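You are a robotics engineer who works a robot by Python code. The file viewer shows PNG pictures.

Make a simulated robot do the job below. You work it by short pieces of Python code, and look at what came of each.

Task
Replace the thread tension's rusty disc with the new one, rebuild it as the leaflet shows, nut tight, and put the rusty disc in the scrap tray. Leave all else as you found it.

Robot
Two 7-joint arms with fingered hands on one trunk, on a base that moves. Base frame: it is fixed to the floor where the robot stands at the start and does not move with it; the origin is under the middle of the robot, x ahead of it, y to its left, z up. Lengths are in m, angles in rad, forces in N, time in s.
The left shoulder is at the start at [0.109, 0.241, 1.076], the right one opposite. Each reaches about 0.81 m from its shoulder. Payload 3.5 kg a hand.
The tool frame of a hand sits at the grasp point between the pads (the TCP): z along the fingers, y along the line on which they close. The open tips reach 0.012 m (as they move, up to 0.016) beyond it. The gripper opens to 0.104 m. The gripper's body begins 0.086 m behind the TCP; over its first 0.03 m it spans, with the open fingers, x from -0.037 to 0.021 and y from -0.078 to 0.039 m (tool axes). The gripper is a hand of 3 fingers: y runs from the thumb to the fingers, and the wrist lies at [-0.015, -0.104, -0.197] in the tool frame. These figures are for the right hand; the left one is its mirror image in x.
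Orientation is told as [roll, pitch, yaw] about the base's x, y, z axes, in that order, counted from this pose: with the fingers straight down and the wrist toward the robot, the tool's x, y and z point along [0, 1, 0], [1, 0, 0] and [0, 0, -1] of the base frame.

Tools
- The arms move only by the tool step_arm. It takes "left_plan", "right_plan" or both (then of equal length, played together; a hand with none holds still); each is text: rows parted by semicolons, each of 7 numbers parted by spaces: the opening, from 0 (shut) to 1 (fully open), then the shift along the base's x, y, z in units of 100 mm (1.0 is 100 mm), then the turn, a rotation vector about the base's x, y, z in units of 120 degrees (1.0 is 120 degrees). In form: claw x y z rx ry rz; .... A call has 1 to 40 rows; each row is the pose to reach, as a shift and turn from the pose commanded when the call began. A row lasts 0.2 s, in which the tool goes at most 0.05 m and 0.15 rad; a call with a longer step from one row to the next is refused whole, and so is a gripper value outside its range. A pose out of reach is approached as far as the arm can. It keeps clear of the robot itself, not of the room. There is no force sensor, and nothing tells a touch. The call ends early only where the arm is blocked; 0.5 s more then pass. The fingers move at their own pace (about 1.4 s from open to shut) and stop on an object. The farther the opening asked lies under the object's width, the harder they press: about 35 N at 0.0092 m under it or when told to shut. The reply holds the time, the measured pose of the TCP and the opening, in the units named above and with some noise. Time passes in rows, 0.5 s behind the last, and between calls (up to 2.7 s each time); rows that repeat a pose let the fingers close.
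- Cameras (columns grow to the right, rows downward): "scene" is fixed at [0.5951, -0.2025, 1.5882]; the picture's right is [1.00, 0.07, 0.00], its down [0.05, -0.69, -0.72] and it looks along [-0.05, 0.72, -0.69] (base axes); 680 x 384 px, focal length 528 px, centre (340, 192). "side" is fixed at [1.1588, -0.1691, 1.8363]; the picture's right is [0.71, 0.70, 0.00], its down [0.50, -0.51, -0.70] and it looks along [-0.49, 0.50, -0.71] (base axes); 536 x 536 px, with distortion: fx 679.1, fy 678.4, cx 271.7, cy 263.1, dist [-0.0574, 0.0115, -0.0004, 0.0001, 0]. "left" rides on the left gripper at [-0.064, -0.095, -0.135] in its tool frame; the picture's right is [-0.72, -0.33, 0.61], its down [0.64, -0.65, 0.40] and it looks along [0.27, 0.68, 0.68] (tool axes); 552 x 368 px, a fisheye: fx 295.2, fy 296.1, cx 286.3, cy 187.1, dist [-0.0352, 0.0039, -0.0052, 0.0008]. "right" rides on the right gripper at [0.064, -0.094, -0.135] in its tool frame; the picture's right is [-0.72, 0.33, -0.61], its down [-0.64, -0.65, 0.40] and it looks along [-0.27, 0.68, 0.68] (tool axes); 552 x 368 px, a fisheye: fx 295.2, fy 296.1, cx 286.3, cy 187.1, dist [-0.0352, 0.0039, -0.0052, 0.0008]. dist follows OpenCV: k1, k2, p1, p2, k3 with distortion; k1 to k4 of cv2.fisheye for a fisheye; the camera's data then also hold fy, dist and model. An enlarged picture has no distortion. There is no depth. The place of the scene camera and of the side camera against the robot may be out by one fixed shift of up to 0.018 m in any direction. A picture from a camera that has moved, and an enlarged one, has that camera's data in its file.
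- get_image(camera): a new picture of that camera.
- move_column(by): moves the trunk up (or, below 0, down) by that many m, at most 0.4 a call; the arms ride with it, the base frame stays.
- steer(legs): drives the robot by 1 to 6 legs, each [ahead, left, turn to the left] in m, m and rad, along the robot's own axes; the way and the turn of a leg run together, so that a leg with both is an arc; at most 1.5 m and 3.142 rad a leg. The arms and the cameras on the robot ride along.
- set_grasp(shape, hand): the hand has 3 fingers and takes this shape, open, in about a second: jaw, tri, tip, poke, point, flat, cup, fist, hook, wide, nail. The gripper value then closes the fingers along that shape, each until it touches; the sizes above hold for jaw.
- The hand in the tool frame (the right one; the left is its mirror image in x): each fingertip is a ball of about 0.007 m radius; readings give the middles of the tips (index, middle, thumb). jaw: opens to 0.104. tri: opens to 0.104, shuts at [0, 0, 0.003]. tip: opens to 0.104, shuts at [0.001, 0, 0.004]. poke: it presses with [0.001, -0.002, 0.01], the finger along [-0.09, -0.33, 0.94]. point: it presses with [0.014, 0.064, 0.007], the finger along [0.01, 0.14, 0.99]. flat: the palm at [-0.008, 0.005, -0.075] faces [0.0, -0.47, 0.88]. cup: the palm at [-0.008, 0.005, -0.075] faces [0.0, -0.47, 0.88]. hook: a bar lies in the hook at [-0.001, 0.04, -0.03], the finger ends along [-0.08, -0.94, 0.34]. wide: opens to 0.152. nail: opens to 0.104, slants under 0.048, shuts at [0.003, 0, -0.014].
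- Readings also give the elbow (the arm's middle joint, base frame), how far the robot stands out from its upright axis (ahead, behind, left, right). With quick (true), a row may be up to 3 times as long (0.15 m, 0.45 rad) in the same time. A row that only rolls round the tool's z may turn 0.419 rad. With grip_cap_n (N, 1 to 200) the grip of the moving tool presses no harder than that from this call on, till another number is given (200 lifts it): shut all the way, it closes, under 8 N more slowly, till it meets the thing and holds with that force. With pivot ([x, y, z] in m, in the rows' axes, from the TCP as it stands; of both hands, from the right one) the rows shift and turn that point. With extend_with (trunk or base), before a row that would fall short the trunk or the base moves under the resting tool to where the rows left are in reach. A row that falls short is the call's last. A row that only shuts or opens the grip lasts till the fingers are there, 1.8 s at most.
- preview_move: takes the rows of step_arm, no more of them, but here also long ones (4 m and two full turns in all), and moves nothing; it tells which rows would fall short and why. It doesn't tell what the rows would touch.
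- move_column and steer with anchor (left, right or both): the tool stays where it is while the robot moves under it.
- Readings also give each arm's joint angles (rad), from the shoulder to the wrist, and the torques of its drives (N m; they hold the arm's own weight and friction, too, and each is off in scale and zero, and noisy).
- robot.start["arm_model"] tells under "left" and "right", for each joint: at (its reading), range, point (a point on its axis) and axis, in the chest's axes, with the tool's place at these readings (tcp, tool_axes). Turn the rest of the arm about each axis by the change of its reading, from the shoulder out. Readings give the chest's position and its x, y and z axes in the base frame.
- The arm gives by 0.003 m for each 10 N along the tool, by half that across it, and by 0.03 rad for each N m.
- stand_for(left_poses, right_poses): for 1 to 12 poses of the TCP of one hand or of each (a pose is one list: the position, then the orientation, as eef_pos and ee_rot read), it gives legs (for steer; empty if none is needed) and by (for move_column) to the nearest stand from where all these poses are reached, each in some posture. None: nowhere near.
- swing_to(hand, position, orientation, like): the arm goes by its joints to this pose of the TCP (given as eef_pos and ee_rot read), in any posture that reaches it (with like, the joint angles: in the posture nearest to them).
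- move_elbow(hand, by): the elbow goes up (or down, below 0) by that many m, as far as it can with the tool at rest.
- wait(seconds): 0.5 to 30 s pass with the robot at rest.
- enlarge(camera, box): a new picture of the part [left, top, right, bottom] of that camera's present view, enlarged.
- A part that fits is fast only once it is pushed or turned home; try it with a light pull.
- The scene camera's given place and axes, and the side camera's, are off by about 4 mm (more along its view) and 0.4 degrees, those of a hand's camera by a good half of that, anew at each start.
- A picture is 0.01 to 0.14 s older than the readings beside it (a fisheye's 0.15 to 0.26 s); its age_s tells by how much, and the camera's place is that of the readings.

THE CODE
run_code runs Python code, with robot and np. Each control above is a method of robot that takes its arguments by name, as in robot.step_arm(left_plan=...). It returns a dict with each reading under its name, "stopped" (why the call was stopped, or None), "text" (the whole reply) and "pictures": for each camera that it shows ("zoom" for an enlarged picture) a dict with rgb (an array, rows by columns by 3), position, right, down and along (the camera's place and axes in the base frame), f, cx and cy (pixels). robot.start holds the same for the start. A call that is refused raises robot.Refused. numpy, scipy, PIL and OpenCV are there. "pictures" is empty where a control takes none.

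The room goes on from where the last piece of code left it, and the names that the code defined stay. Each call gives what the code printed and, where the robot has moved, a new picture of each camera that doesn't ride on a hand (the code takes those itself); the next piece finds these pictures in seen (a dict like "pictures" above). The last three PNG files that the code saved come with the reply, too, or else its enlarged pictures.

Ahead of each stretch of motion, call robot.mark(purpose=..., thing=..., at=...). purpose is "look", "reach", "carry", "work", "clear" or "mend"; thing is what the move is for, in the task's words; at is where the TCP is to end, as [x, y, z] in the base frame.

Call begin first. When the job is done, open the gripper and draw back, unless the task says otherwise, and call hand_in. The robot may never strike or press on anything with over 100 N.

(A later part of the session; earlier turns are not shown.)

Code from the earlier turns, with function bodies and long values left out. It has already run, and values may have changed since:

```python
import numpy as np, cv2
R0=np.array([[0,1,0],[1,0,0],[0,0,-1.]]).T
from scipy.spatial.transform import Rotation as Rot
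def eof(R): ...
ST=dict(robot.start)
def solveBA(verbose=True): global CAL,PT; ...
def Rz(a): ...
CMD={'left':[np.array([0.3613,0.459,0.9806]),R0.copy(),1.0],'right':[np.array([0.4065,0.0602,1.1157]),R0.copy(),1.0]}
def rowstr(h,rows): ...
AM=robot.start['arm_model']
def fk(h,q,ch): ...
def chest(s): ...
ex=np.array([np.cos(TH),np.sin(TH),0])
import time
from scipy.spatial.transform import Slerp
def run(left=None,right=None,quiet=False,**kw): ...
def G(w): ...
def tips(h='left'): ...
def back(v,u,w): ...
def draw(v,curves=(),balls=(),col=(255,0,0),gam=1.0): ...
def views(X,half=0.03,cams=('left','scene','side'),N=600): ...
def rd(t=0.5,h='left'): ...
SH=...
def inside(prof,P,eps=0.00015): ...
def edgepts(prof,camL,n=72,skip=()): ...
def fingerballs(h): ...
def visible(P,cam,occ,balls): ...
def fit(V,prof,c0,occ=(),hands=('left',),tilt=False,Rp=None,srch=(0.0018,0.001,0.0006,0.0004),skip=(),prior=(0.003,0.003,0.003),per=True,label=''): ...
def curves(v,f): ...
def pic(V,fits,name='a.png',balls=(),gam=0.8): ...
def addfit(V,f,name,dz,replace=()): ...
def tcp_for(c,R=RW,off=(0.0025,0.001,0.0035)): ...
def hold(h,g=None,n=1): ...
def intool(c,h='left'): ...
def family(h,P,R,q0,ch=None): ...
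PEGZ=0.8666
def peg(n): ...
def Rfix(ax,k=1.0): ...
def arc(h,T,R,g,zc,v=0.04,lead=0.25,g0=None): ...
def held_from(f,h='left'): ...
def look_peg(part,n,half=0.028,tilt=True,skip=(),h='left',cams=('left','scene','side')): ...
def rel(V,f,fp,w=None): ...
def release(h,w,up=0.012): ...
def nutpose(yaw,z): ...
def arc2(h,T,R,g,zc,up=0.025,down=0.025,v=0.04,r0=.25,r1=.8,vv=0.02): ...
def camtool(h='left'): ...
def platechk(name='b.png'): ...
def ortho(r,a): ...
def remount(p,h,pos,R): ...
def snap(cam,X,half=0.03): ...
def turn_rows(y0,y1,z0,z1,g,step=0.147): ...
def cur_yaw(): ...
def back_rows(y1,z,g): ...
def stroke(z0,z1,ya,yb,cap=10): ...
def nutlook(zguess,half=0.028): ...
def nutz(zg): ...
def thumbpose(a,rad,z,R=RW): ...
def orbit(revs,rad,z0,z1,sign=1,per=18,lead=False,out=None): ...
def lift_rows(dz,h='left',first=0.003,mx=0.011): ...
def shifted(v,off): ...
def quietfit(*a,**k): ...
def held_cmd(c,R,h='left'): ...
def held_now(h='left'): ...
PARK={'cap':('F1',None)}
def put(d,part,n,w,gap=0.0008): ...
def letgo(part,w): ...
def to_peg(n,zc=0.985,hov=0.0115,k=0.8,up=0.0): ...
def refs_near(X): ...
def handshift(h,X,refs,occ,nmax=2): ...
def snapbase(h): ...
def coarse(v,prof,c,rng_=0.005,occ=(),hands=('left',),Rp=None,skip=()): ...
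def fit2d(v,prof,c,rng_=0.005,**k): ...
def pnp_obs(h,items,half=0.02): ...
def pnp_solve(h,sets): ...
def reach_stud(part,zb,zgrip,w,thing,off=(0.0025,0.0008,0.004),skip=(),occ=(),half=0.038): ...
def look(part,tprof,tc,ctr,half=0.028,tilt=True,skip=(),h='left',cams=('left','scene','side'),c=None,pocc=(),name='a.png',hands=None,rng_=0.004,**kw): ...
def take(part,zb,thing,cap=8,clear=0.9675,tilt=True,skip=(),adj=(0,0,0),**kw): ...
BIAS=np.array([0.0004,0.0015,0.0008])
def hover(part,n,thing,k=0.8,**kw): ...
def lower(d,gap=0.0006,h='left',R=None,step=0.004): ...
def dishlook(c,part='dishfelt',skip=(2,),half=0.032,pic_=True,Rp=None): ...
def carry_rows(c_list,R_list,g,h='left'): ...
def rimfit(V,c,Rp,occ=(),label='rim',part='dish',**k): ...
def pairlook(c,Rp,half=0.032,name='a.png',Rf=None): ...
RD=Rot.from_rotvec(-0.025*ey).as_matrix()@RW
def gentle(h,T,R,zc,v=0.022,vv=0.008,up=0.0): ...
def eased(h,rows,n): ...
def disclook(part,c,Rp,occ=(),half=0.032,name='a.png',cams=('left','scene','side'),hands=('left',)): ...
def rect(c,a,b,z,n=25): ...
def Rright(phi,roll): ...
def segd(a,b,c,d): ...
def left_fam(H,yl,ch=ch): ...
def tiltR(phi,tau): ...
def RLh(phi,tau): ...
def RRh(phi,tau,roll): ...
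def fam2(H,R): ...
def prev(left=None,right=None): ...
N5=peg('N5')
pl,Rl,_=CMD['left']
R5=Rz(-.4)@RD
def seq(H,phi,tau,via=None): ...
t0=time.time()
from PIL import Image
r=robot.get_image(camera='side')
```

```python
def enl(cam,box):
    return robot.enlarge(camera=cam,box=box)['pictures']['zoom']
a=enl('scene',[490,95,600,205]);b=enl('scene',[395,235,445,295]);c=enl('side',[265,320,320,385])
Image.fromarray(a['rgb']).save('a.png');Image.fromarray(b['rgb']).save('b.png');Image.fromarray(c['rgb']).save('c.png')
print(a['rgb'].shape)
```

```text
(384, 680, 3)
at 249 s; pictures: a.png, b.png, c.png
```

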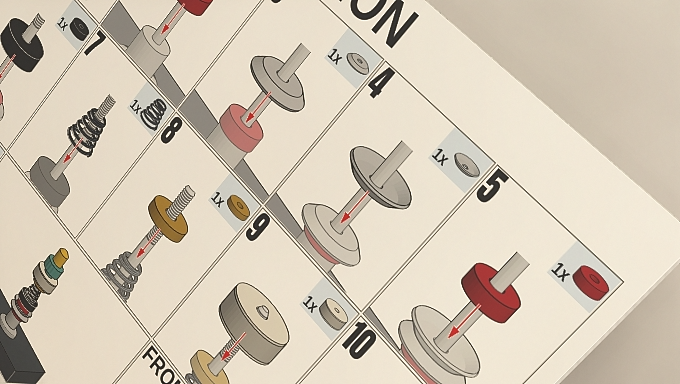

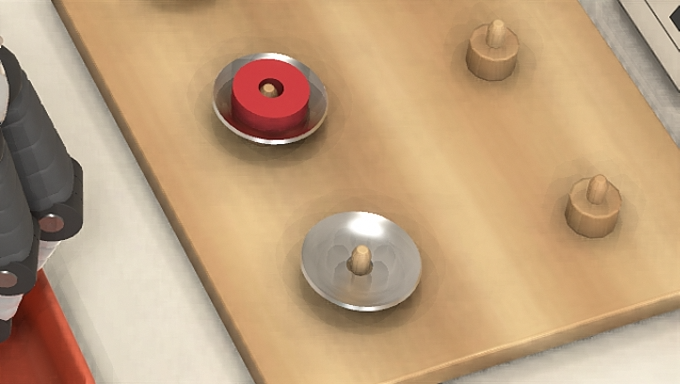

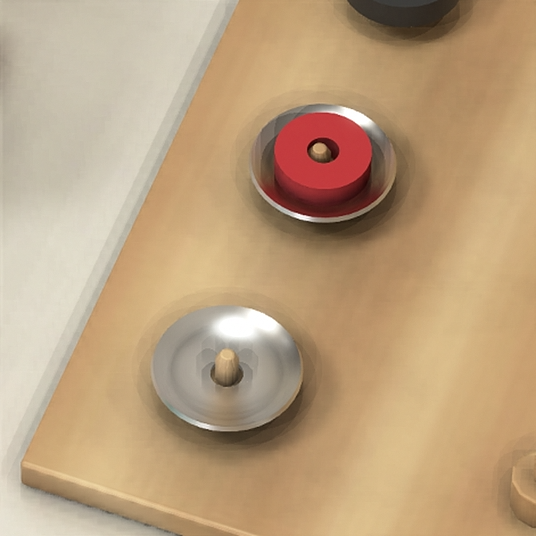

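```python
print(N5,R5,pl)
pr,Rr0,_=CMD['right']
def rseq(H,phi,tau,sg,r0=0):
    H=np.array(H);a=RRh(phi,tau,0)[:,2]
    return [(H-.08*a,RRh(phi,tau,r0),.2),(H-.012*a,RRh(phi,tau,r0),.2)]+[(H-.012*a,RRh(phi,tau,r0+sg*r),.2) for r in np.linspace(0,np.pi,7)[1:]]
for H,phi in [((.55,.2,1.02),.8),((.5,.15,1.02),.9),((.55,.1,1.02),.8),((.6,.2,1.02),.7),((.5,.2,1.0),1.0),((.45,.1,1.0),1.1)]:
    for sg in(1,-1):
        print(H,phi,sg,prev(right=rseq(H,phi,0,sg))[:420])
```

```text
[0.69456642 0.34137765 0.8666    ] [[-3.99680637e-06  9.99687567e-01  2.49953508e-02]
 [ 9.99999949e-01 -3.99680637e-06  3.19754017e-04]
 [ 3.19754017e-04  2.49953508e-02 -9.99687516e-01]] [0.564  0.3145 0.8715]
(0.55, 0.2, 1.02) 0.8 1 right hand would fall short: row 4, 5, 6, 7, 8 (row 4: joint 5, 7 at its end (1 is at the shoulder); short by 0.002 m and 0.89 rad; another posture of the arm reaches the
(0.55, 0.2, 1.02) 0.8 -1 right hand would fall short: row 6, 7, 8 (row 6: joint 2, 5 at its end (1 is at the shoulder); short by 0.001 m and 0.209 rad; another posture of the arm reaches the last
(0.5, 0.15, 1.02) 0.9 1 right hand would fall short: row 4, 5, 6, 7, 8 (row 4: joint 5 at its end (1 is at the shoulder); short by 0.001 m and 1.326 rad; another posture of the arm reaches the l
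(0.5, 0.15, 1.02) 0.9 -1 right hand would fall short: row 6, 7, 8 (row 6: joint 2, 5 at its end (1 is at the shoulder); short by 0.001 m and 0.07 rad; another posture of the arm reaches the last 
(0.55, 0.1, 1.02) 0.8 1 right hand would fall short: row 4, 5, 6, 7, 8 (row 4: joint 5, 7 at its end (1 is at the shoulder); short by 0.002 m and 0.89 rad; another posture of the arm reaches the
(0.55, 0.1, 1.02) 0.8 -1 right hand would fall short: row 7, 8 (row 7: joint 2, 5 at its end (1 is at the shoulder); short by 0.002 m and 0.436 rad; another posture of the arm reaches the last po
(0.6, 0.2, 1.02) 0.7 1 right hand would fall short: row 3, 4, 5, 6, 7, 8 (row 3: joint 5, 7 at its end (1 is at the shoulder); short by 0.001 m and 0.384 rad; another posture of the arm reaches
(0.6, 0.2, 1.02) 0.7 -1 right hand would fall short: row 6, 7, 8 (row 6: joint 2, 5 at its end (1 is at the shoulder); short by 0.001 m and 0.262 rad; another posture of the arm reaches the last
(0.5, 0.2, 1.0) 1.0 1 right hand would fall short: row 4, 5, 6, 7, 8 (row 4: joint 5 at its end (1 is at the shoulder); short by 0.0 m and 1.553 rad; another posture of the arm reaches the las
(0.5, 0.2, 1.0) 1.0 -1 right hand would fall short: row 6, 7, 8 (row 6: joint 2, 5 at its end (1 is at the shoulder); short by 0.001 m and 0.367 rad; another posture of the arm reaches the last
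(0.45, 0.1, 1.0) 1.1 1 right hand would fall short: row 1, 4, 5, 6, 7, 8 (row 1: joint 4 at its end (1 is at the shoulder); short by 0.011 m and 0.157 rad; another posture of the arm reaches th
(0.45, 0.1, 1.0) 1.1 -1 right hand would fall short: row 1, 5, 6, 7, 8 (row 1: joint 4 at its end (1 is at the shoulder); short by 0.011 m and 0.157 rad; another posture of the arm reaches the l
at 249 s; pictures: scene, side
```

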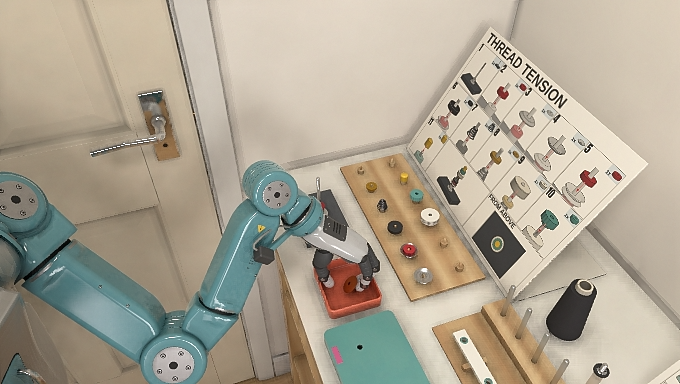

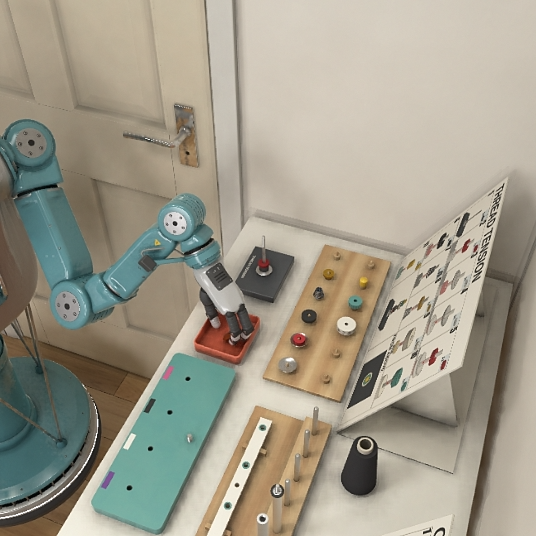

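```python
ch0=(np.zeros(3),np.eye(3))
np.set_printoptions(suppress=True,precision=4,linewidth=170)
Z={}
for h in('left','right'):
    p,R,pts,ax=fk(h,np.zeros(7),ch0);Z[h]=(p,R,pts,ax);print(h,p,'\n',R,'\n',np.c_[pts,ax])
print({k:ST[k] for k in ST if k not in('text','pictures')})
print(robot.preview_move(right_plan=rowstr('right',rseq((.5,.1,1.02),1.5,0,1)))['text'])
```

```text
left [-0.0152  0.2253 -0.8002] 
 [[ 0.0002  0.7986 -0.6019]
 [ 1.     -0.0002 -0.    ]
 [-0.0002 -0.6019 -0.7986]] 
 [[ 0.02    0.1735  0.      0.     -1.      0.    ]
 [ 0.02    0.2405  0.      1.      0.      0.0001]
 [ 0.02    0.2405 -0.0904 -0.0001  0.0001  1.    ]
 [ 0.0488  0.2404 -0.3015 -0.     -1.      0.    ]
 [ 0.02    0.2405 -0.3906 -0.0001  0.      1.    ]
 [ 0.0201  0.2405 -0.5799 -0.0001 -1.      0.0001]
 [ 0.0201  0.2404 -0.6348  0.      0.0001  1.    ]]
right [-0.0153 -0.2255 -0.8005] 
 [[ 0.      0.7987 -0.6018]
 [ 1.     -0.0002 -0.0001]
 [-0.0002 -0.6018 -0.7987]] 
 [[ 0.02   -0.1735  0.      0.     -1.      0.    ]
 [ 0.02   -0.2405  0.     -1.      0.      0.    ]
 [ 0.02   -0.2405 -0.0905 -0.      0.     -1.    ]
 [ 0.0487 -0.2405 -0.3016  0.     -1.      0.    ]
 [ 0.02   -0.2406 -0.3907  0.     -0.     -1.    ]
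 [ 0.02   -0.2406 -0.5801 -0.     -1.      0.0001]
 [ 0.02   -0.2406 -0.6351  0.0001 -0.0001 -1.    ]]
{'stopped': None, 'clock': 248.7, 'left_eef_pos': [0.5643, 0.3151, 0.8715], 'left_ee_rot': [-0.001, -0.023, 0.001], 'left_width': 0.0329, 'left_shape': 'jaw', 'left_fingertips': [[-0.0062, 0.0256, 0.0036], [0.0111, 0.0237, 0.0041], [0.0009, -0.0251, 0.0033]], 'left_joint angles': [0.984, -0.269, 0.539, 2.019, 2.862, 1.922, 2.503], 'left_joint torques': [11.94, -0.25, -2.98, 2.17, 0.47, -0.62, -0.1], 'left_elbow': [0.3244, 0.1724, 0.8779], 'right_eef_pos': [0.399, -0.1332, 1.1023], 'right_ee_rot': [0.001, -0.001, 0.201], 'right_width': 0.1034, 'right_shape': 'jaw', 'right_fingertips': [[0.0061, 0.0589, 0.0025], [-0.0106, 0.0585, 0.0045], [0.0002, -0.0597, 0.0022]], 'right_joint angles': [2.423, 0.789, -1.278, 2.253, -1.408, 1.674, -1.822], 'right_joint torques': [8.22, -1.36, 3.97, -2.7, -0.55, -0.26, 0.06], 'right_elbow': [0.2941, -0.4357, 1.2129], 'trunk travel left (down, up)': [-0.175, 0.579], 'robot x, y, heading': [0.0017, -0.002, 0.002], 'stands out': [0.624, 0.24, 0.38, 0.503], 'chest position': [0.0899, 0.0001, 1.0811], 'chest axes': [[0.9686, 0.0, -0.2485], [0.0, 1.0, 0.0], [0.2485, 0.0, 0.9686]], 'arm_model': {'left': {'at': array([ 2.308 , -0.1496,  1.4879,  2.2824,  1.6532,  1.7183,  1.0217]), 'range': array([[-1.1519,  2.9671],
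       [-0.4014,  2.5656],
       [-2.5656,  2.5656],
       [ 0.0349,  2.5133],
       [-2.8623,  2.8623],
       [-2.0071,  2.0071],
       [-3.002 ,  3.002 ]]), 'point': array([[0.02  , 0.1735, 0.    ],
       [0.02  , 0.2405, 0.    ],
       [0.0862, 0.227 , 0.0601],
       [0.2423, 0.2239, 0.2051],
       [0.2204, 0.3143, 0.1948],
       [0.1377, 0.474 , 0.1357],
       [0.1806, 0.474 , 0.1014]]), 'axis': array([[ 0.    , -1.    ,  0.    ],
       [-0.6723,  0.    ,  0.7403],
       [-0.732 ,  0.1491, -0.6648],
       [-0.6791, -0.0819,  0.7295],
       [ 0.4369, -0.8437,  0.312 ],
       [-0.532 , -0.5221, -0.6666],
       [-0.7816,  0.    ,  0.6238]]), 'slides': array([0., 0., 0., 0., 0., 0., 0.]), 'tcp': array([ 0.2879,  0.4589, -0.0293]), 'tool_axes': array([[ 0.    ,  1.    , -0.0001],
       [ 0.9686,  0.0001,  0.2488],
       [ 0.2488, -0.0001, -0.9686]])}, 'right': {'at': array([ 2.3103, -0.0049, -1.1702,  1.7422, -1.6684,  1.9897, -1.4474]), 'range': array([[-1.1519,  2.9671],
       [-0.4014,  2.5656],
       [-2.5656,  2.5656],
       [ 0.0349,  2.5133],
       [-2.8623,  2.8623],
       [-2.0071,  2.0071],
       [-3.002 ,  3.002 ]]), 'point': array([[ 0.02  , -0.1735,  0.    ],
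       [ 0.02  , -0.2405,  0.    ],
       [ 0.0869, -0.2401,  0.061 ],
       [ 0.2352, -0.2126,  0.2114],
       [ 0.2202, -0.1272,  0.2467],
       [ 0.1467,  0.0445,  0.2781],
       [ 0.1897,  0.0445,  0.2438]]), 'axis': array([[ 0.    , -1.    ,  0.    ],
       [ 0.6739,  0.    , -0.7388],
       [ 0.7388,  0.0049,  0.6739],
       [-0.6192, -0.3899,  0.6816],
       [-0.3882,  0.9065,  0.1659],
       [-0.619 , -0.1232, -0.7756],
       [ 0.7816,  0.0001, -0.6238]]), 'slides': array([0., 0., 0., 0., 0., 0., 0.]), 'tcp': array([0.297 , 0.0596, 0.113 ]), 'tool_axes': array([[-0.0001,  1.    , -0.0001],
       [ 0.9686,  0.0001,  0.2488],
       [ 0.2488,  0.    , -0.9686]])}}, "left joints allow a turn about the tool's z of": [0.349, -0.524], "right joints allow a turn about the tool's z of": [3.84, -1.047]}
right hand would fall short: row 5, 6 (row 5: joint 5, 7 at its end (1 is at the shoulder); short by 0.002 m and 0.75 rad; another posture of the arm reaches the last pose; with extend_with the robot looks for a place from which the rows are in reach)
right fingertips at the last pose, as now bent (base frame): [[0.492, 0.091, 1.079], [0.509, 0.091, 1.08], [0.498, 0.089, 0.962]]
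at 249 s; pictures: scene, side
```

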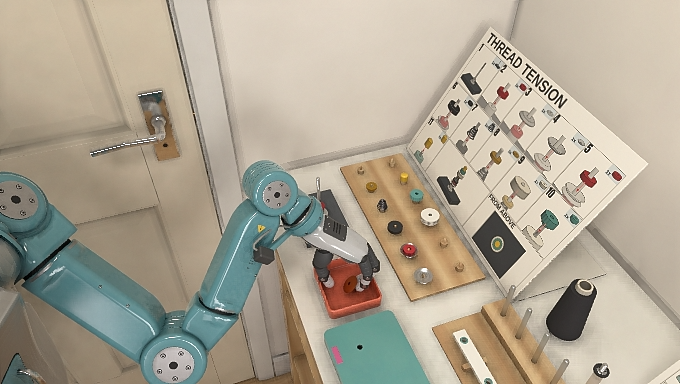

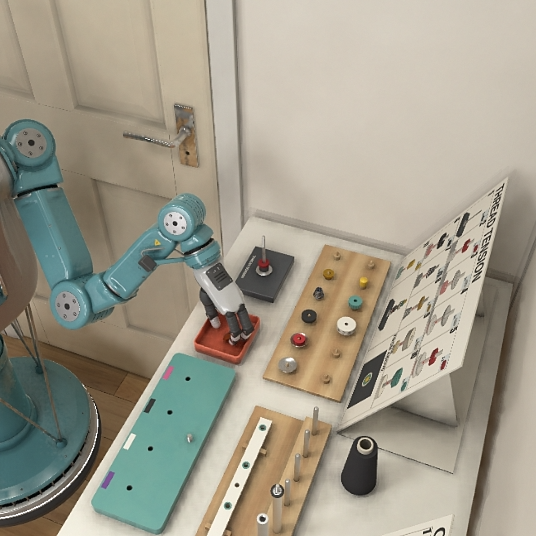

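```python
def wrap(a): return (a+np.pi)%(2*np.pi)-np.pi
PSI=np.linspace(-np.pi,np.pi,121)[:-1]
def aik(h,p,R,ch,psi=PSI):
    """all postures; psi 0 = elbow lowest. returns q[4 branches,npsi,7], elbow, wrist"""
    s=1 if h=='left' else -1;p0,Rt0,pts,ax=Z[h];S=pts[1];E=pts[3];W=pts[5]
    pc=ch[1].T@(np.array(p)-ch[0]);Rc=ch[1].T@R@Rt0.T;w=pc+Rc@(W-p0)-S;d=np.linalg.norm(w)
    u=E-S;f=W-E;u[1]=f[1]=0;lu,lf=np.linalg.norm(u),np.linalg.norm(f);c=(d*d-lu*lu-lf*lf)/(2*lu*lf)
    if abs(c)>1: return None
    q4=np.arccos(c)+np.arctan2(u[0],-u[2])-np.arctan2(f[0],-f[2])
    R4=Rot.from_euler('y',-q4).as_matrix();w0=u+R4@f;a=w0/np.linalg.norm(w0);b=u-(u@a)*a;b/=np.linalg.norm(b);F0=np.stack([a,b,np.cross(a,b)],1)
    A=w/d;dn=ch[1].T@[0,0,-1.];B=dn-(dn@A)*A;B/=np.linalg.norm(B);Cc=np.cross(A,B)*s
    Bs=np.cos(psi)[:,None]*B+np.sin(psi)[:,None]*Cc;F=np.stack([np.tile(A,(len(psi),1)),Bs,np.cross(A,Bs)],2);Rs=F@F0.T
    e=Rot.from_matrix(Rs).as_euler('YXZ');g=Rot.from_matrix(np.transpose(Rs@R4,(0,2,1))@Rc).as_euler('ZYZ');out=[]
    for e_ in(e,np.c_[e[:,0]+np.pi,np.pi-e[:,1],e[:,2]+np.pi]):
        for g_ in(g,np.c_[g[:,0]+np.pi,-g[:,1],g[:,2]+np.pi]):
            out.append(wrap(np.c_[-e_[:,0],s*e_[:,1],s*e_[:,2],np.full(len(psi),q4),s*g_[:,0],-g_[:,1],s*g_[:,2]]))
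    return np.array(out),(S+Rs@u)@ch[1].T+ch[0],ch[1]@(S+w)+ch[0]
import warnings;warnings.filterwarnings('ignore')
ch=chest(ST)
def marg(h,q):
    lo,hi=AM[h]['range'].T;return np.minimum(q-lo,hi-q).min(-1)
for h in('left','right'):
    Q,El,W=aik(h,*CMD[h][:2],ch);q=np.array(ST[h+'_joint angles']);d=np.linalg.norm(Q-q,axis=2);i=np.unravel_index(d.argmin(),d.shape);print(h,i,PSI[i[1]],Q[i],El[i[1]],ST[h+'_elbow'],W)
def dp(h,poses,ch=ch,ok=None,br=None,maxd=0.75,start=None):
    """widest-margin continuous path"""
    best=None;hist=[]
    for p,R in poses:
        o=aik(h,p,R,ch)
        if o is None: return None
        Q,El,W=o;m=marg(h,Q)
        if ok is not None: m=np.where(ok(El,W)[None],m,-9)
        if br is not None: m[[b for b in range(4) if b not in br]]=-9
        Q=Q.reshape(-1,7);m=m.ravel();k=np.where(m>-0.0)[0]
        if len(k)==0: return None
        if best is None:
            sc=m[k];bk=None
            if start is not None: sc=np.where(np.abs(Q[k]-start).max(1)<maxd,sc,-9)
        else:
            dq=np.abs(Q[k][:,None]-hist[-1][0][None]);T=np.where((dq.max(2)<maxd)&(dq[:,:,:3].max(2)<0.25),best[None]-0.002*dq.sum(2),-9);bk=T.argmax(1);sc=np.minimum(T.max(1),m[k])
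        best=sc;hist.append((Q[k],bk,k,El,W))
        if best.max()<0: return None
    i=best.argmax();out=[]
    for Q,bk,k,El,W in hist[::-1]:
        out.append((Q[i],El[k[i]%120],W,PSI[k[i]%120]));i=bk[i] if bk is not None else 0
    return best.max(),out[::-1]
for H,phi in [((.55,.2,1.02),.8),((.5,.1,1.02),1.2),((.55,.1,1.02),1.5),((.6,.2,1.02),1.2),((.6,.25,1.02),1.0)]:
  for sg in(1,-1):
    o=dp('right',[(H,Rright(phi,sg*r)) for r in np.linspace(0,np.pi,19)])
    print(H,phi,sg,None if o is None else (round(o[0],2),[ (np.round(x[0],2).tolist(),round(x[3],2)) for x in o[1][::9]]))
```

```text
left (np.int64(1), np.int64(50)) -0.5235987755982991 [ 0.9751 -0.2601  0.5273  2.0239  2.8728  1.9255  2.515 ] [0.3234 0.1771 0.8715] [0.3244, 0.1724, 0.8779] [0.4546 0.3296 1.066 ]
right (np.int64(1), np.int64(91)) 1.6231562043547259 [ 2.4016  0.7762 -1.2607  2.2532 -1.4191  1.686  -1.813 ] [ 0.3005 -0.4322  1.2118] [0.2941, -0.4357, 1.2129] [ 0.3006 -0.1656  1.2973]
(0.55, 0.2, 1.02) 0.8 1 (np.float64(0.39), [([1.98, -0.0, -1.56, 1.69, -2.22, 1.04, 1.13], np.float64(1.68)), ([1.94, 0.2, -1.85, 1.62, -1.71, -0.26, 1.8], np.float64(1.83)), ([1.31, 0.05, -1.53, 1.55, -1.38, -0.9, 2.21], np.float64(1.2))])
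(0.55, 0.2, 1.02) 0.8 -1 None
(0.5, 0.1, 1.02) 1.2 1 (np.float64(0.44), [([1.54, 0.39, -1.1, 2.06, -1.98, 1.14, 0.39], np.float64(1.15)), ([1.34, 0.42, -1.04, 1.66, -0.73, 0.85, 0.44], np.float64(1.05)), ([0.83, 0.3, -0.89, 1.83, 0.18, 0.33, 0.58], np.float64(0.68))])
(0.5, 0.1, 1.02) 1.2 -1 (np.float64(0.05), [([0.93, -0.32, -0.37, 2.06, 0.59, -1.94, 2.9], np.float64(0.0)), ([1.36, 0.35, -1.44, 2.25, -0.29, -1.28, 2.89], np.float64(1.2)), ([1.61, 0.45, -1.86, 1.83, -1.62, -0.99, 2.85], np.float64(1.68))])
(0.55, 0.1, 1.02) 1.5 1 (np.float64(0.55), [([1.95, 0.44, -1.59, 1.63, -1.09, 0.74, -0.47], np.float64(1.62)), ([1.75, 0.17, -1.59, 0.88, -0.02, 1.44, -0.07], np.float64(1.57)), ([1.51, 0.34, -1.62, 1.34, 0.86, 0.97, 0.57], np.float64(1.52))])
(0.55, 0.1, 1.02) 1.5 -1 (np.float64(0.29), [([1.2, -0.05, -0.43, 1.63, 1.12, -1.69, 2.69], np.float64(0.31)), ([0.79, 0.08, -0.61, 2.0, 0.47, -0.77, 1.6], np.float64(0.37)), ([1.08, 0.21, -0.91, 1.34, -0.07, 0.79, 1.12], np.float64(0.79))])
(0.6, 0.2, 1.02) 1.2 1 (np.float64(0.33), [([1.93, 0.09, -1.56, 1.38, -1.58, 0.69, 0.14], np.float64(1.62)), ([1.74, -0.05, -1.55, 0.73, -0.05, 1.07, -0.06], np.float64(1.52)), ([1.53, 0.02, -1.68, 1.09, 1.26, 0.88, 0.11], np.float64(1.52))])
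(0.6, 0.2, 1.02) 1.2 -1 (np.float64(0.08), [([1.27, -0.31, -0.55, 1.38, 0.71, -1.45, 2.9], np.float64(0.31)), ([0.85, -0.3, -0.75, 1.62, -0.32, -0.75, 2.02], np.float64(0.21)), ([1.0, -0.21, -0.66, 1.09, -0.43, 0.61, 0.96], np.float64(0.31))])
(0.6, 0.25, 1.02) 1.0 1 (np.float64(0.26), [([1.96, -0.12, -1.58, 1.27, -1.89, 0.75, 0.59], np.float64(1.68)), ([1.66, -0.07, -1.43, 0.93, -0.26, 0.66, 0.05], np.float64(1.36)), ([1.42, -0.14, -1.55, 1.04, 1.41, 0.8, -0.28], np.float64(1.31))])
(0.6, 0.25, 1.02) 1.0 -1 None
at 249 s; pictures: none, as the robot has not moved
```

```python
for H,phi in[((.5,.1,1.02),1.5),((.6,.15,1.02),1.4)]:
  for ps in(.3,.8,1.2,1.6):
    print(H,ps,[np.round(aik('right',H,Rright(phi,r),ch,np.array([ps]))[0][1,0,[1,4,5,6]],1).tolist() for r in np.linspace(0,np.pi,7)])
def rseq2(H,phi,sg=1,tau=0,n=12,r0=0):
    H=np.array(H);Ra=RRh(phi,tau,r0);a=Ra[:,2];P=H-.08*a
    return [((pr+P)/2+[0.03,0,0.0],Rz((phi+.2)/2)@R0,.2),(P,Ra,.2),(H-.012*a,Ra,.2)]+[(H-.012*a,RRh(phi,tau,r0+sg*r),.2) for r in np.linspace(0,np.pi,n+1)[1:]]
for H,phi in [((.5,.1,1.02),1.5),((.55,.1,1.02),1.5),((.6,.15,1.02),1.4),((.6,.1,1.02),1.6),((.6,.2,1.02),1.3),((.55,.15,1.0),1.6),((.55,.2,1.0),1.4)]:
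    print(H,phi,prev(right=rseq2(H,phi))[:420])
```

```text
(0.5, 0.1, 1.02) 0.3 [[-0.1, -2.0, 1.8, -0.3], [-0.1, -1.7, 1.8, -0.0], [-0.1, -1.4, 1.7, 0.3], [-0.0, -1.2, 1.6, 0.5], [-0.0, -1.0, 1.5, 0.9], [-0.0, -0.8, 1.2, 1.2], [0.0, -0.8, 0.8, 1.6]]
(0.5, 0.1, 1.02) 0.8 [[0.3, -1.8, 1.4, -0.2], [0.2, -1.4, 1.4, -0.0], [0.2, -1.1, 1.4, 0.2], [0.2, -0.8, 1.4, 0.4], [0.2, -0.5, 1.3, 0.6], [0.2, -0.3, 1.0, 0.9], [0.3, -0.0, 0.6, 1.1]]
(0.5, 0.1, 1.02) 1.2 [[0.4, -1.5, 1.0, -0.1], [0.4, -1.1, 1.1, -0.1], [0.3, -0.7, 1.2, -0.0], [0.3, -0.4, 1.3, 0.2], [0.3, -0.1, 1.2, 0.4], [0.3, 0.2, 1.0, 0.6], [0.4, 0.6, 0.7, 0.6]]
(0.5, 0.1, 1.02) 1.6 [[0.5, -1.3, 0.7, -0.2], [0.4, -0.7, 0.9, -0.3], [0.4, -0.3, 1.1, -0.3], [0.3, 0.0, 1.2, -0.1], [0.3, 0.3, 1.2, 0.1], [0.4, 0.6, 1.1, 0.3], [0.4, 1.0, 0.9, 0.3]]
Traceback (most recent call last):
  File "code87", line 3, in <module>
    print(H,ps,[np.round(aik('right',H,Rright(phi,r),ch,np.array([ps]))[0][1,0,[1,4,5,6]],1).tolist() for r in np.linspace(0,np.pi,7)])
                         ~~~~~~~~~~~~~~~~~~~~~~~~~~~~~~~~~~~~~~~~~~~~~~^^^
TypeError: 'NoneType' object is not subscriptable
at 249 s; pictures: none, as the robot has not moved
```

```python
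def rseq2(H,phi,sg=1,tau=0,n=12,r0=0):
    H=np.array(H);Ra=RRh(phi,tau,r0);a=Ra[:,2];P=H-.08*a
    return [((pr+P)/2+[0.03,0,0.0],Rz((phi+.2)/2)@R0,.2),(P,Ra,.2),(H-.012*a,Ra,.2)]+[(H-.012*a,RRh(phi,tau,r0+sg*r),.2) for r in np.linspace(0,np.pi,n+1)[1:]]
for H,phi in [((.5,.1,1.02),1.5),((.55,.1,1.02),1.5),((.55,.15,1.0),1.4),((.55,.2,1.0),1.3),((.5,.2,1.0),1.5)]:
    print(H,phi,prev(right=rseq2(H,phi))[:420])
print(Rright(0,0),R0)
```

```text
(0.5, 0.1, 1.02) 1.5 right hand would fall short: row 8, 9, 10, 11 (row 8: joint 5, 7 at its end (1 is at the shoulder); short by 0.001 m and 1.1 rad; another posture of the arm reaches the l
(0.55, 0.1, 1.02) 1.5 right hand would fall short: row 8, 9, 10, 11 (row 8: the arm is stretched; short by 0.001 m and 5.201 rad; another posture of the arm reaches the last pose; with extend_
(0.55, 0.15, 1.0) 1.4 right hand would fall short: row 8, 9, 10, 11 (row 8: the arm is stretched; short by 0.002 m and 5.149 rad; another posture of the arm reaches the last pose; with extend_
(0.55, 0.2, 1.0) 1.3 right hand would fall short: row 8, 9, 10, 11, 12 (row 8: the arm is stretched; short by 0.003 m and 5.201 rad; another posture of the arm reaches the last pose; with ext
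(0.5, 0.2, 1.0) 1.5 right hand would fall short: row 8, 9, 10, 11 (row 8: joint 2 at its end (1 is at the shoulder); short by 0.002 m and 5.009 rad; another posture of the arm reaches the la
[[ 0.  0.  1.]
 [-1.  0.  0.]
 [ 0. -1.  0.]] [[ 0.  1.  0.]
 [ 1.  0.  0.]
 [ 0.  0. -1.]]
at 249 s; pictures: scene, side
```

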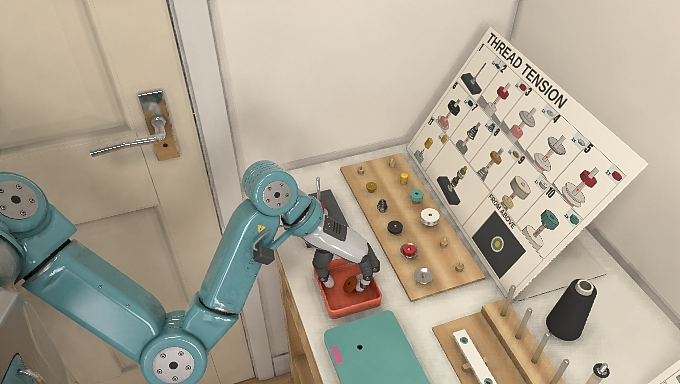

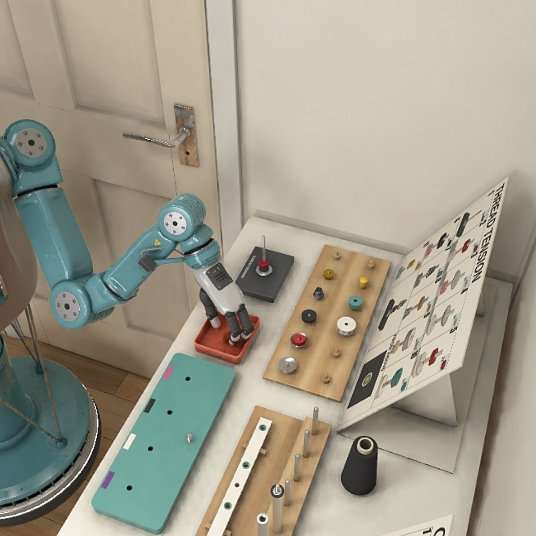

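```python
def rowstr(h,rows):
    p0,Rc,_=CMD[h];out=[];last=np.zeros(3)
    for p,R,g in rows:
        rv=Rot.from_matrix(R@Rc.T).as_rotvec();n=np.linalg.norm(rv)
        if n>1e-6:
            alt=rv*(1-2*np.pi/n)
            if np.linalg.norm(alt-last)<np.linalg.norm(rv-last): rv=alt
        last=rv
        out.append(' '.join('%.5f'%v for v in [g,*((np.array(p)-p0)*10),*(rv/np.radians(120))]))
    return '; '.join(out)
for H,phi in [((.5,.1,1.02),1.5),((.55,.1,1.02),1.5),((.55,.15,1.0),1.4),((.55,.2,1.0),1.3),((.5,.2,1.0),1.5),((.6,.2,1.0),1.1),((.6,.25,1.0),1.0),((.55,.25,1.0),1.1)]:
    print(H,phi,prev(right=rseq2(H,phi))[:420])
def lopt(H,R):
    o=aik('left',H,R,ch)
    if o is None: return None
    Q,El,W=o;m=marg('left',Q[1]);m=np.where(Q[1][:,4]>0,m,-9);i=m.argmax();return m[i],Q[1][i],El[i],W
for H in[(.5,.1,1.02),(.55,.15,1.0),(.55,.2,1.0),(.6,.2,1.0),(.6,.25,1.0),(.55,.25,1.0),(.6,.15,1.0)]:
    for yl in(-.6,-.3,0):
        o=lopt(H,Rz(yl)@R0);print(H,yl,[np.round(x,2) for x in o])
```

```text
(0.5, 0.1, 1.02) 1.5 every row is in reach
(0.55, 0.1, 1.02) 1.5 every row is in reach
(0.55, 0.15, 1.0) 1.4 every row is in reach
(0.55, 0.2, 1.0) 1.3 every row is in reach
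(0.5, 0.2, 1.0) 1.5 every row is in reach
(0.6, 0.2, 1.0) 1.1 every row is in reach
(0.6, 0.25, 1.0) 1.0 every row is in reach
(0.55, 0.25, 1.0) 1.1 every row is in reach
(0.5, 0.1, 1.02) -0.6 [np.float64(-0.34), array([ 1.31, -0.74,  0.31,  2.05,  2.51,  2.34,  2.23]), array([0.32, 0.04, 0.99]), array([0.42, 0.17, 1.22])]
(0.5, 0.1, 1.02) -0.3 [np.float64(-0.3), array([ 1.23, -0.7 ,  0.12,  2.09,  2.43,  2.28,  2.51]), array([0.32, 0.05, 0.97]), array([0.4 , 0.15, 1.22])]
(0.5, 0.1, 1.02) 0 [np.float64(-0.26), array([ 1.17, -0.65, -0.05,  2.08,  2.31,  2.26,  2.79]), array([0.32, 0.06, 0.95]), array([0.4 , 0.12, 1.22])]
(0.55, 0.15, 1.0) -0.6 [np.float64(-0.17), array([ 2.95, -0.54,  2.73,  1.91,  1.47,  0.97,  1.57]), array([0.25, 0.1 , 1.3 ]), array([0.47, 0.22, 1.2 ])]
(0.55, 0.15, 1.0) -0.3 [np.float64(-0.18), array([ 1.27, -0.57,  0.29,  1.97,  2.58,  2.19,  2.47]), array([0.34, 0.09, 0.96]), array([0.45, 0.2 , 1.2 ])]
(0.55, 0.15, 1.0) 0 [np.float64(-0.16), array([ 1.21, -0.52,  0.12,  1.99,  2.49,  2.16,  2.77]), array([0.34, 0.09, 0.95]), array([0.45, 0.17, 1.2 ])]
(0.55, 0.2, 1.0) -0.6 [np.float64(-0.07), array([ 2.9 , -0.44,  2.63,  1.9 ,  1.44,  1.01,  1.47]), array([0.26, 0.12, 1.31]), array([0.47, 0.27, 1.2 ])]
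(0.55, 0.2, 1.0) -0.3 [np.float64(-0.13), array([ 2.97, -0.53,  2.68,  1.98,  1.48,  0.83,  1.72]), array([0.24, 0.1 , 1.31]), array([0.45, 0.25, 1.2 ])]
(0.55, 0.2, 1.0) 0 [np.float64(-0.13), array([ 1.28, -0.53,  0.32,  2.02,  2.42,  2.13,  2.57]), array([0.35, 0.1 , 0.96]), array([0.45, 0.22, 1.2 ])]
(0.6, 0.2, 1.0) -0.6 [np.float64(-0.02), array([ 2.75, -0.42,  2.56,  1.67,  1.43,  1.05,  1.58]), array([0.3 , 0.13, 1.29]), array([0.52, 0.27, 1.2 ])]
(0.6, 0.2, 1.0) -0.3 [np.float64(-0.07), array([ 1.41, -0.48,  0.5 ,  1.76,  2.61,  2.07,  2.39]), array([0.37, 0.11, 0.99]), array([0.5 , 0.25, 1.2 ])]
(0.6, 0.2, 1.0) 0 [np.float64(-0.04), array([ 1.33, -0.45,  0.33,  1.8 ,  2.54,  2.04,  2.7 ]), array([0.37, 0.12, 0.97]), array([0.5 , 0.22, 1.2 ])]
(0.6, 0.25, 1.0) -0.6 [np.float64(0.07), array([ 2.72, -0.31,  2.5 ,  1.64,  1.39,  1.08,  1.51]), array([0.31, 0.16, 1.29]), array([0.52, 0.32, 1.2 ])]
(0.6, 0.25, 1.0) -0.3 [np.float64(0.01), array([ 2.79, -0.37,  2.56,  1.75,  1.39,  0.86,  1.75]), array([0.29, 0.15, 1.3 ]), array([0.5, 0.3, 1.2])]
(0.6, 0.25, 1.0) 0 [np.float64(-0.02), array([ 1.39, -0.4 ,  0.47,  1.8 ,  2.52,  2.03,  2.55]), array([0.38, 0.13, 0.98]), array([0.5 , 0.27, 1.2 ])]
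(0.55, 0.25, 1.0) -0.6 [np.float64(0.04), array([ 2.83, -0.36,  2.5 ,  1.87,  1.42,  1.09,  1.38]), array([0.28, 0.15, 1.31]), array([0.47, 0.32, 1.2 ])]
(0.55, 0.25, 1.0) -0.3 [np.float64(-0.02), array([ 2.91, -0.42,  2.57,  1.97,  1.45,  0.88,  1.62]), array([0.26, 0.13, 1.31]), array([0.45, 0.3 , 1.2 ])]
(0.55, 0.25, 1.0) 0 [np.float64(-0.1), array([ 2.98, -0.47,  2.67,  2.02,  1.4 ,  0.65,  1.95]), array([0.24, 0.12, 1.32]), array([0.45, 0.27, 1.2 ])]
(0.6, 0.15, 1.0) -0.6 [np.float64(-0.1), array([ 2.8 , -0.49,  2.67,  1.68,  1.43,  0.97,  1.68]), array([0.28, 0.11, 1.29]), array([0.52, 0.22, 1.2 ])]
(0.6, 0.15, 1.0) -0.3 [np.float64(-0.08), array([ 1.33, -0.48,  0.31,  1.75,  2.7 ,  2.08,  2.59]), array([0.36, 0.11, 0.97]), array([0.5, 0.2, 1.2])]
(0.6, 0.15, 1.0) 0 [np.float64(-0.05), array([ 1.28, -0.44,  0.15,  1.77,  2.61,  2.06,  2.9 ]), array([0.36, 0.12, 0.96]), array([0.5 , 0.17, 1.2 ])]
at 249 s; pictures: scene, side
```

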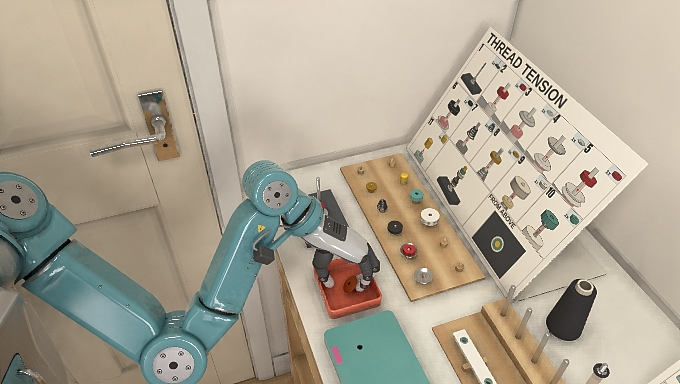

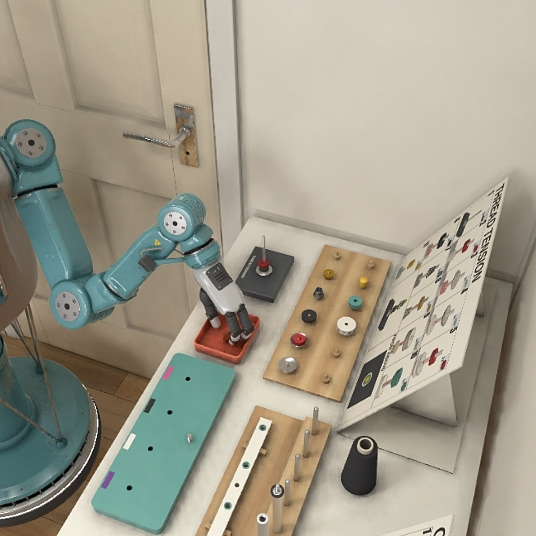

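```python
def capsules(h,p,R,El,W):
    s=1 if h=='right' else -1;S=ch[0]+ch[1]@Z[h][2][1]
    T=lambda x,y,z:p+R@np.array([s*x,y,z])
    return [(S,El,.055),(El,El,.065),(El,W,.045),(W,W,.052),(W,T(-.01,-.035,-.11),.04),(T(.064,-.094,-.135),T(.064,-.094,-.135),.027),(T(.064,-.094,-.135),T(0,-.07,-.16),.01)]
def capd(A,B): return min(segd(a[0],a[1],b[0],b[1])-a[2]-b[2] for a in A for b in B)
def tabled(A):
    d=9
    for a,b,r in A:
        P=a+np.linspace(0,1,8)[:,None]*(b-a);dx=np.maximum(0.56-P@ex,0);dz=np.maximum(P[:,2]-0.868,0);d=min(d,(np.hypot(dx,dz)-r).min())
    return d
def evalH(H,yl,dl,tau,sig=0,psiR=1.3,verbose=False):
    H=np.array(H);phi=yl+dl;Tl=Rot.from_rotvec(tau*np.array([-np.sin(phi),np.cos(phi),0])+sig*np.array([np.cos(phi),np.sin(phi),0])).as_matrix();RL=Tl@Rz(yl)@R0
    o=aik('left',H,RL,ch,np.linspace(-1.2,0.6,25))
    if o is None: return None
    Q,El,W=o;m=np.where(Q[1][:,4]>0,marg('left',Q[1]),-9);i=m.argmax()
    ok=np.where(m>0)[0];j=ok[0] if len(ok) else i   # worst (most inward) elbow
    A=capsules('left',H,RL,El[i],W);A2=capsules('left',H,RL,El[j],W);dd=9;dt=9;mr=9;d2=9
    for r in np.linspace(0,np.pi,7):
        RR=Tl@Rright(phi,r);p=H-0.012*RR[:,2];o=aik('right',p,RR,ch,np.array([psiR]))
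        if o is None: return None
        B=capsules('right',p,RR,o[1][0],o[2]);dd=min(dd,capd(A,B));dt=min(dt,tabled(B));q=o[0][1,0];mr=min(mr,q[1]+.4,q[3]-.3)
        if r in(0,np.pi):d2=min(d2,capd(A2,B))
    return m[i],dd,d2,dt,mr
res=[]
rg=np.random.default_rng(0)
for t in range(2500):
    H=(rg.uniform(.5,.7),rg.uniform(.18,.36),rg.uniform(.97,1.05));yl=rg.uniform(-.8,.2);dl=rg.uniform(1.25,1.65);tau=rg.choice([0,0,.15,.3])
    o=evalH(H,yl,dl,tau)
    if o: res.append((min(o[0]/.06,o[1]/.03,o[3]/.025,o[4]/.15),tau,H,yl,dl,o))
for tau in(0,.15,.3):
    for r in sorted([x for x in res if x[1]==tau],key=lambda x:-x[0])[:6]: print(round(r[0],2),tau,np.round(r[2],3),round(r[3],2),round(r[4],2),np.round(r[5],3))
```

```text
0.97 0 [0.671 0.25  1.048] -0.66 1.52 [0.1   0.029 0.027 0.029 0.15 ]
0.74 0 [0.653 0.241 1.045] -0.35 1.28 [0.044 0.039 0.034 0.03  0.236]
0.57 0 [0.69  0.206 1.026] -0.61 1.34 [0.101 0.042 0.03  0.014 0.252]
0.45 0 [0.655 0.235 1.043] -0.61 1.61 [0.027 0.052 0.044 0.026 0.208]
0.37 0 [0.689 0.222 1.022] -0.72 1.43 [0.127 0.033 0.022 0.009 0.184]
0.36 0 [0.671 0.248 1.027] -0.69 1.47 [0.088 0.011 0.009 0.013 0.137]
1.82 0.15 [0.69  0.182 1.049] -0.65 1.51 [0.145 0.069 0.069 0.064 0.273]
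1.48 0.15 [0.694 0.182 1.027] -0.6 1.26 [0.142 0.048 0.043 0.043 0.222]
1.29 0.15 [0.674 0.189 1.015] -0.74 1.58 [0.088 0.067 0.06  0.032 0.297]
1.26 0.15 [0.686 0.192 1.037] -0.73 1.39 [0.154 0.047 0.045 0.053 0.188]
1.22 0.15 [0.699 0.191 1.045] -0.77 1.49 [0.25  0.068 0.068 0.06  0.183]
1.09 0.15 [0.664 0.224 1.039] -0.62 1.44 [0.082 0.037 0.037 0.055 0.164]
0.99 0.3 [0.66  0.195 1.013] -0.53 1.38 [0.059 0.055 0.054 0.062 0.199]
0.89 0.3 [0.674 0.205 0.997] -0.53 1.39 [0.117 0.059 0.059 0.041 0.134]
0.88 0.3 [0.659 0.211 0.971] -0.6 1.43 [0.078 0.044 0.044 0.022 0.157]
0.61 0.3 [0.678 0.194 0.971] -0.51 1.41 [0.111 0.06  0.06  0.015 0.195]
0.56 0.3 [0.656 0.19  1.012] -0.66 1.63 [0.034 0.074 0.074 0.06  0.247]
0.54 0.3 [0.691 0.187 1.039] -0.59 1.29 [0.234 0.05  0.05  0.081 0.081]
at 249 s; pictures: none, as the robot has not moved
```

```python
V=views([.566,.315,.875],0.055);pic(V,[],'a.png',balls=tips())
print({k:np.round(v,4) for k,v in PT.items()},BIAS,PEGZ)
print({k:(v[0],np.round(v[1][0],4),np.round(eof(v[1][1]),3),[np.round(x,4) for x in v[1][2]]) for k,v in PARK.items() if v and v[1]})
for H,yl,dl in[((.68,.21,1.045),-.65,1.45),((.68,.2,1.04),-.6,1.45),((.685,.19,1.045),-.6,1.4),((.69,.2,1.045),-.55,1.4)]:
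    for tau in(0,.08): print(H,yl,dl,tau,np.round(evalH(H,yl,dl,tau),3))
```

```text
{'N0': array([0.5786, 0.6068, 0.8744]), 'F0': array([0.6427, 0.6351, 0.8744]), 'N1': array([0.6018, 0.5536, 0.8744]), 'F1': array([0.6659, 0.5819, 0.8744]), 'N2': array([0.625 , 0.5006, 0.8744]), 'F2': array([0.6891, 0.529 , 0.8744]), 'N3': array([0.6483, 0.4473, 0.8745]), 'F3': array([0.7123, 0.4758, 0.8744]), 'bNf': array([0.535 , 0.6198, 0.8571]), 'bFf': array([0.6619, 0.676 , 0.8571]), 'N4': array([0.6715, 0.3945, 0.8744]), 'N5': array([0.6946, 0.3414, 0.8746]), 'F4': array([0.7357, 0.4224, 0.8745]), 'F5': array([0.7588, 0.3694, 0.8744]), 'bFn': array([0.8022, 0.356 , 0.8576]), 'bNn': array([0.6748, 0.3004, 0.8575]), 'cap': array([0.5068, 0.4713, 0.9679]), 'pA': array([0.4453, 0.5079, 0.8671]), 'pB': array([0.5214, 0.5418, 0.8671]), 'pC': array([0.5684, 0.4345, 0.8669]), 'pD': array([0.4928, 0.4006, 0.8674]), 'dial': array([0.5068, 0.4712, 0.9274])} [0.0004 0.0015 0.0008] 0.8666
{'nut': ('F2', array([0.6908, 0.5226, 0.88  ]), array([-0.015, -0.02 ,  0.4  ]), [array([0.0067, 0.0006, 0.0125]), array([-0.0012,  0.0148, -0.9999])]), 'dial': ('F3', array([0.7122, 0.4716, 0.8763]), array([-0.01 ,  0.004,  0.4  ]), [array([0.0039, 0.0017, 0.0088]), array([-0.0163, -0.0108, -0.9998])]), 'brass': ('N1', array([0.6033, 0.5497, 0.8726]), array([-0.002, -0.025,  0.4  ]), [array([0.0042, 0.0001, 0.0052]), array([-0.0037,  0.0268, -0.9996])]), 'spring': ('N2', array([0.6252, 0.4963, 0.8816]), array([-0.062,  0.018,  0.399]), [array([0.0046, 0.0017, 0.0141]), array([-0.0414, -0.0065, -0.9991])]), 'black': ('N3', array([0.6481, 0.445 , 0.8756]), array([-0.006, -0.026,  0.4  ]), [array([0.0021, 0.0009, 0.0082]), array([-0.0089,  0.0239, -0.9997])]), 'dishfelt': ('N4', array([0.6703, 0.3894, 0.8704]),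 array([-0.001,  0.005,  0.4  ]), [array([0.0044, 0.0032, 0.0015]), array([-0.0025, -0.017 , -0.9999])])}
(0.68, 0.21, 1.045) -0.65 1.45 0 [0.089 0.049 0.037 0.031 0.269]
(0.68, 0.21, 1.045) -0.65 1.45 0.08 [0.103 0.055 0.047 0.049 0.224]
(0.68, 0.2, 1.04) -0.6 1.45 0 [0.086 0.064 0.055 0.027 0.322]
(0.68, 0.2, 1.04) -0.6 1.45 0.08 [0.096 0.064 0.055 0.044 0.279]
(0.685, 0.19, 1.045) -0.6 1.4 0 [0.095 0.059 0.052 0.033 0.332]
(0.685, 0.19, 1.045) -0.6 1.4 0.08 [0.112 0.059 0.054 0.049 0.289]
(0.69, 0.2, 1.045) -0.55 1.4 0 [0.111 0.059 0.057 0.027 0.302]
(0.69, 0.2, 1.045) -0.55 1.4 0.08 [0.134 0.059 0.059 0.045 0.256]
at 249 s; pictures: a.png
```

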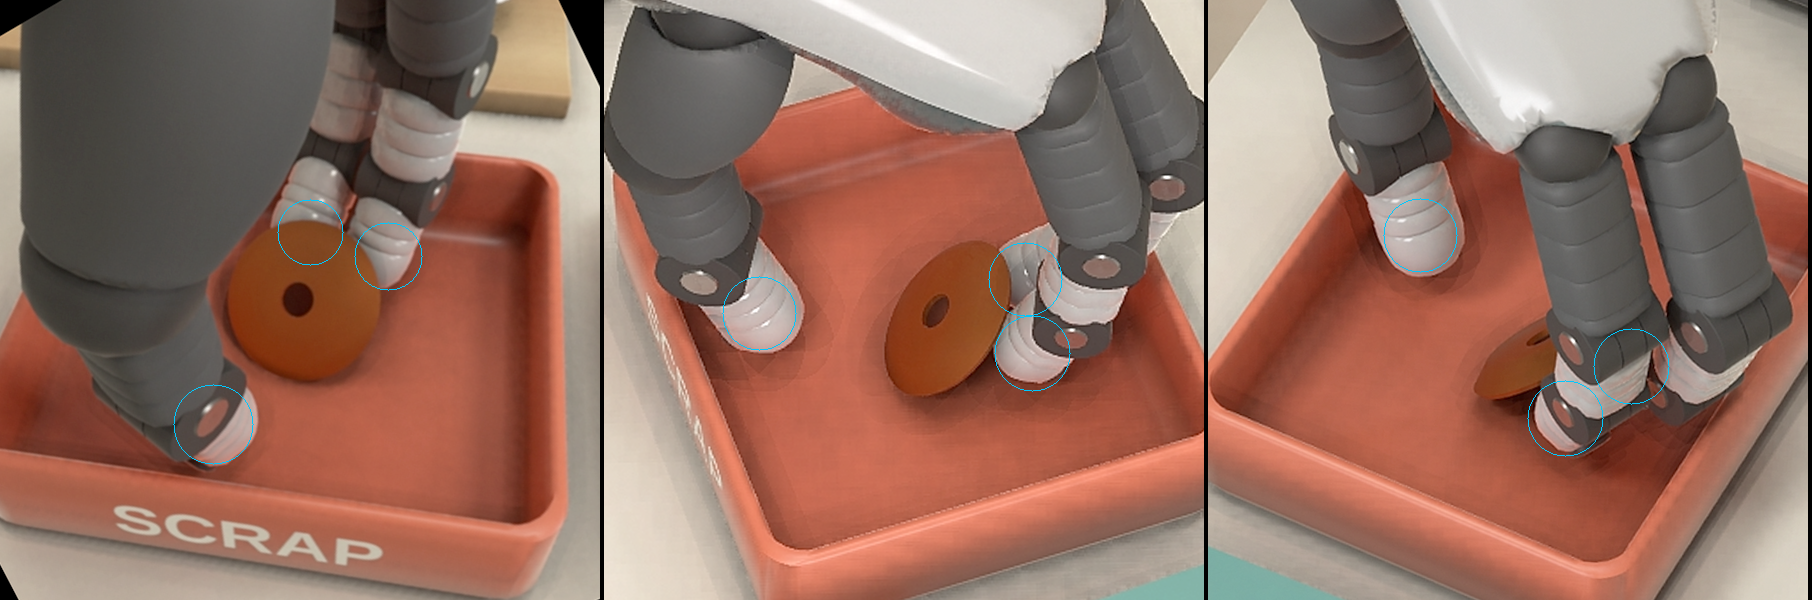

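```python
p,R,g=CMD['left']
up_=[(p+[-.0005,0,.003],R,g),(p+[-.001,0,.007],R,g),(p+[-.0015,0,.012],R,g),(p+[-.0015,0,.018],R,g),(p+[-.001,0,.025],R,g)]
T5=tcp_for([*N5[:2],0.8662],R5,(0.0028,0.0015,0.0037))-BIAS*[1,1,0];print(T5)
sv_=CMD['left'];CMD['left']=[up_[-1][0],R,g];l=arc2('left',T5,R5,G(0.039),0.915,up=0.008,down=0.03,v=0.035,vv=0.011);CMD['left']=sv_
print(len(l),prev(left=up_+l))
robot.mark(purpose='clear',thing='rusty disc in the scrap tray',at=list(up_[-1][0]))
run(up_,quiet=True)
robot.mark(purpose='reach',thing='new disc',at=list(T5))
run(l,quiet=True);rd()
V,f=disclook('dish',N5,np.eye(3),occ=[(SH['peg'],N5)]);pic(V,[f],'a.png',balls=tips())
print([np.round((t-f['c'])*1000,1) for t in tips()])
pic(views([.566,.315,.865],0.06,('scene','side')),[],'b.png')
```

```text
[0.6926 0.3371 0.8699]
8 every row is in reach
left t 252.5 pos [0.6924 0.3372 0.8701] err mm [-0.2  0.1  0.2] rot [-0.001, -0.023, 0.003] rerr [-0.001  0.002  0.003] w 0.0376
   tips [[-0.006, 0.0271, 0.0036], [0.0113, 0.0259, 0.0035], [-0.0003, -0.027, 0.0039]] 
   q [1.257, -0.126, 0.581, 1.353, 2.859, 1.573, 2.613] tq [14.3, -0.12, -2.44, 2.3, 0.4, -0.42, -0.06] elbow [0.377, 0.22, 0.9356] ey 0.050
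dish c [694.81 341.02 867.14] axis [-0.017  0.029  0.999] score 1.78
[array([24.8, -9.7, -0. ]), array([23.5,  7.6,  0. ]), array([-29.3,  -4.2,  -1.6])]
at 253 s; pictures: scene, side, a.png, b.png
```

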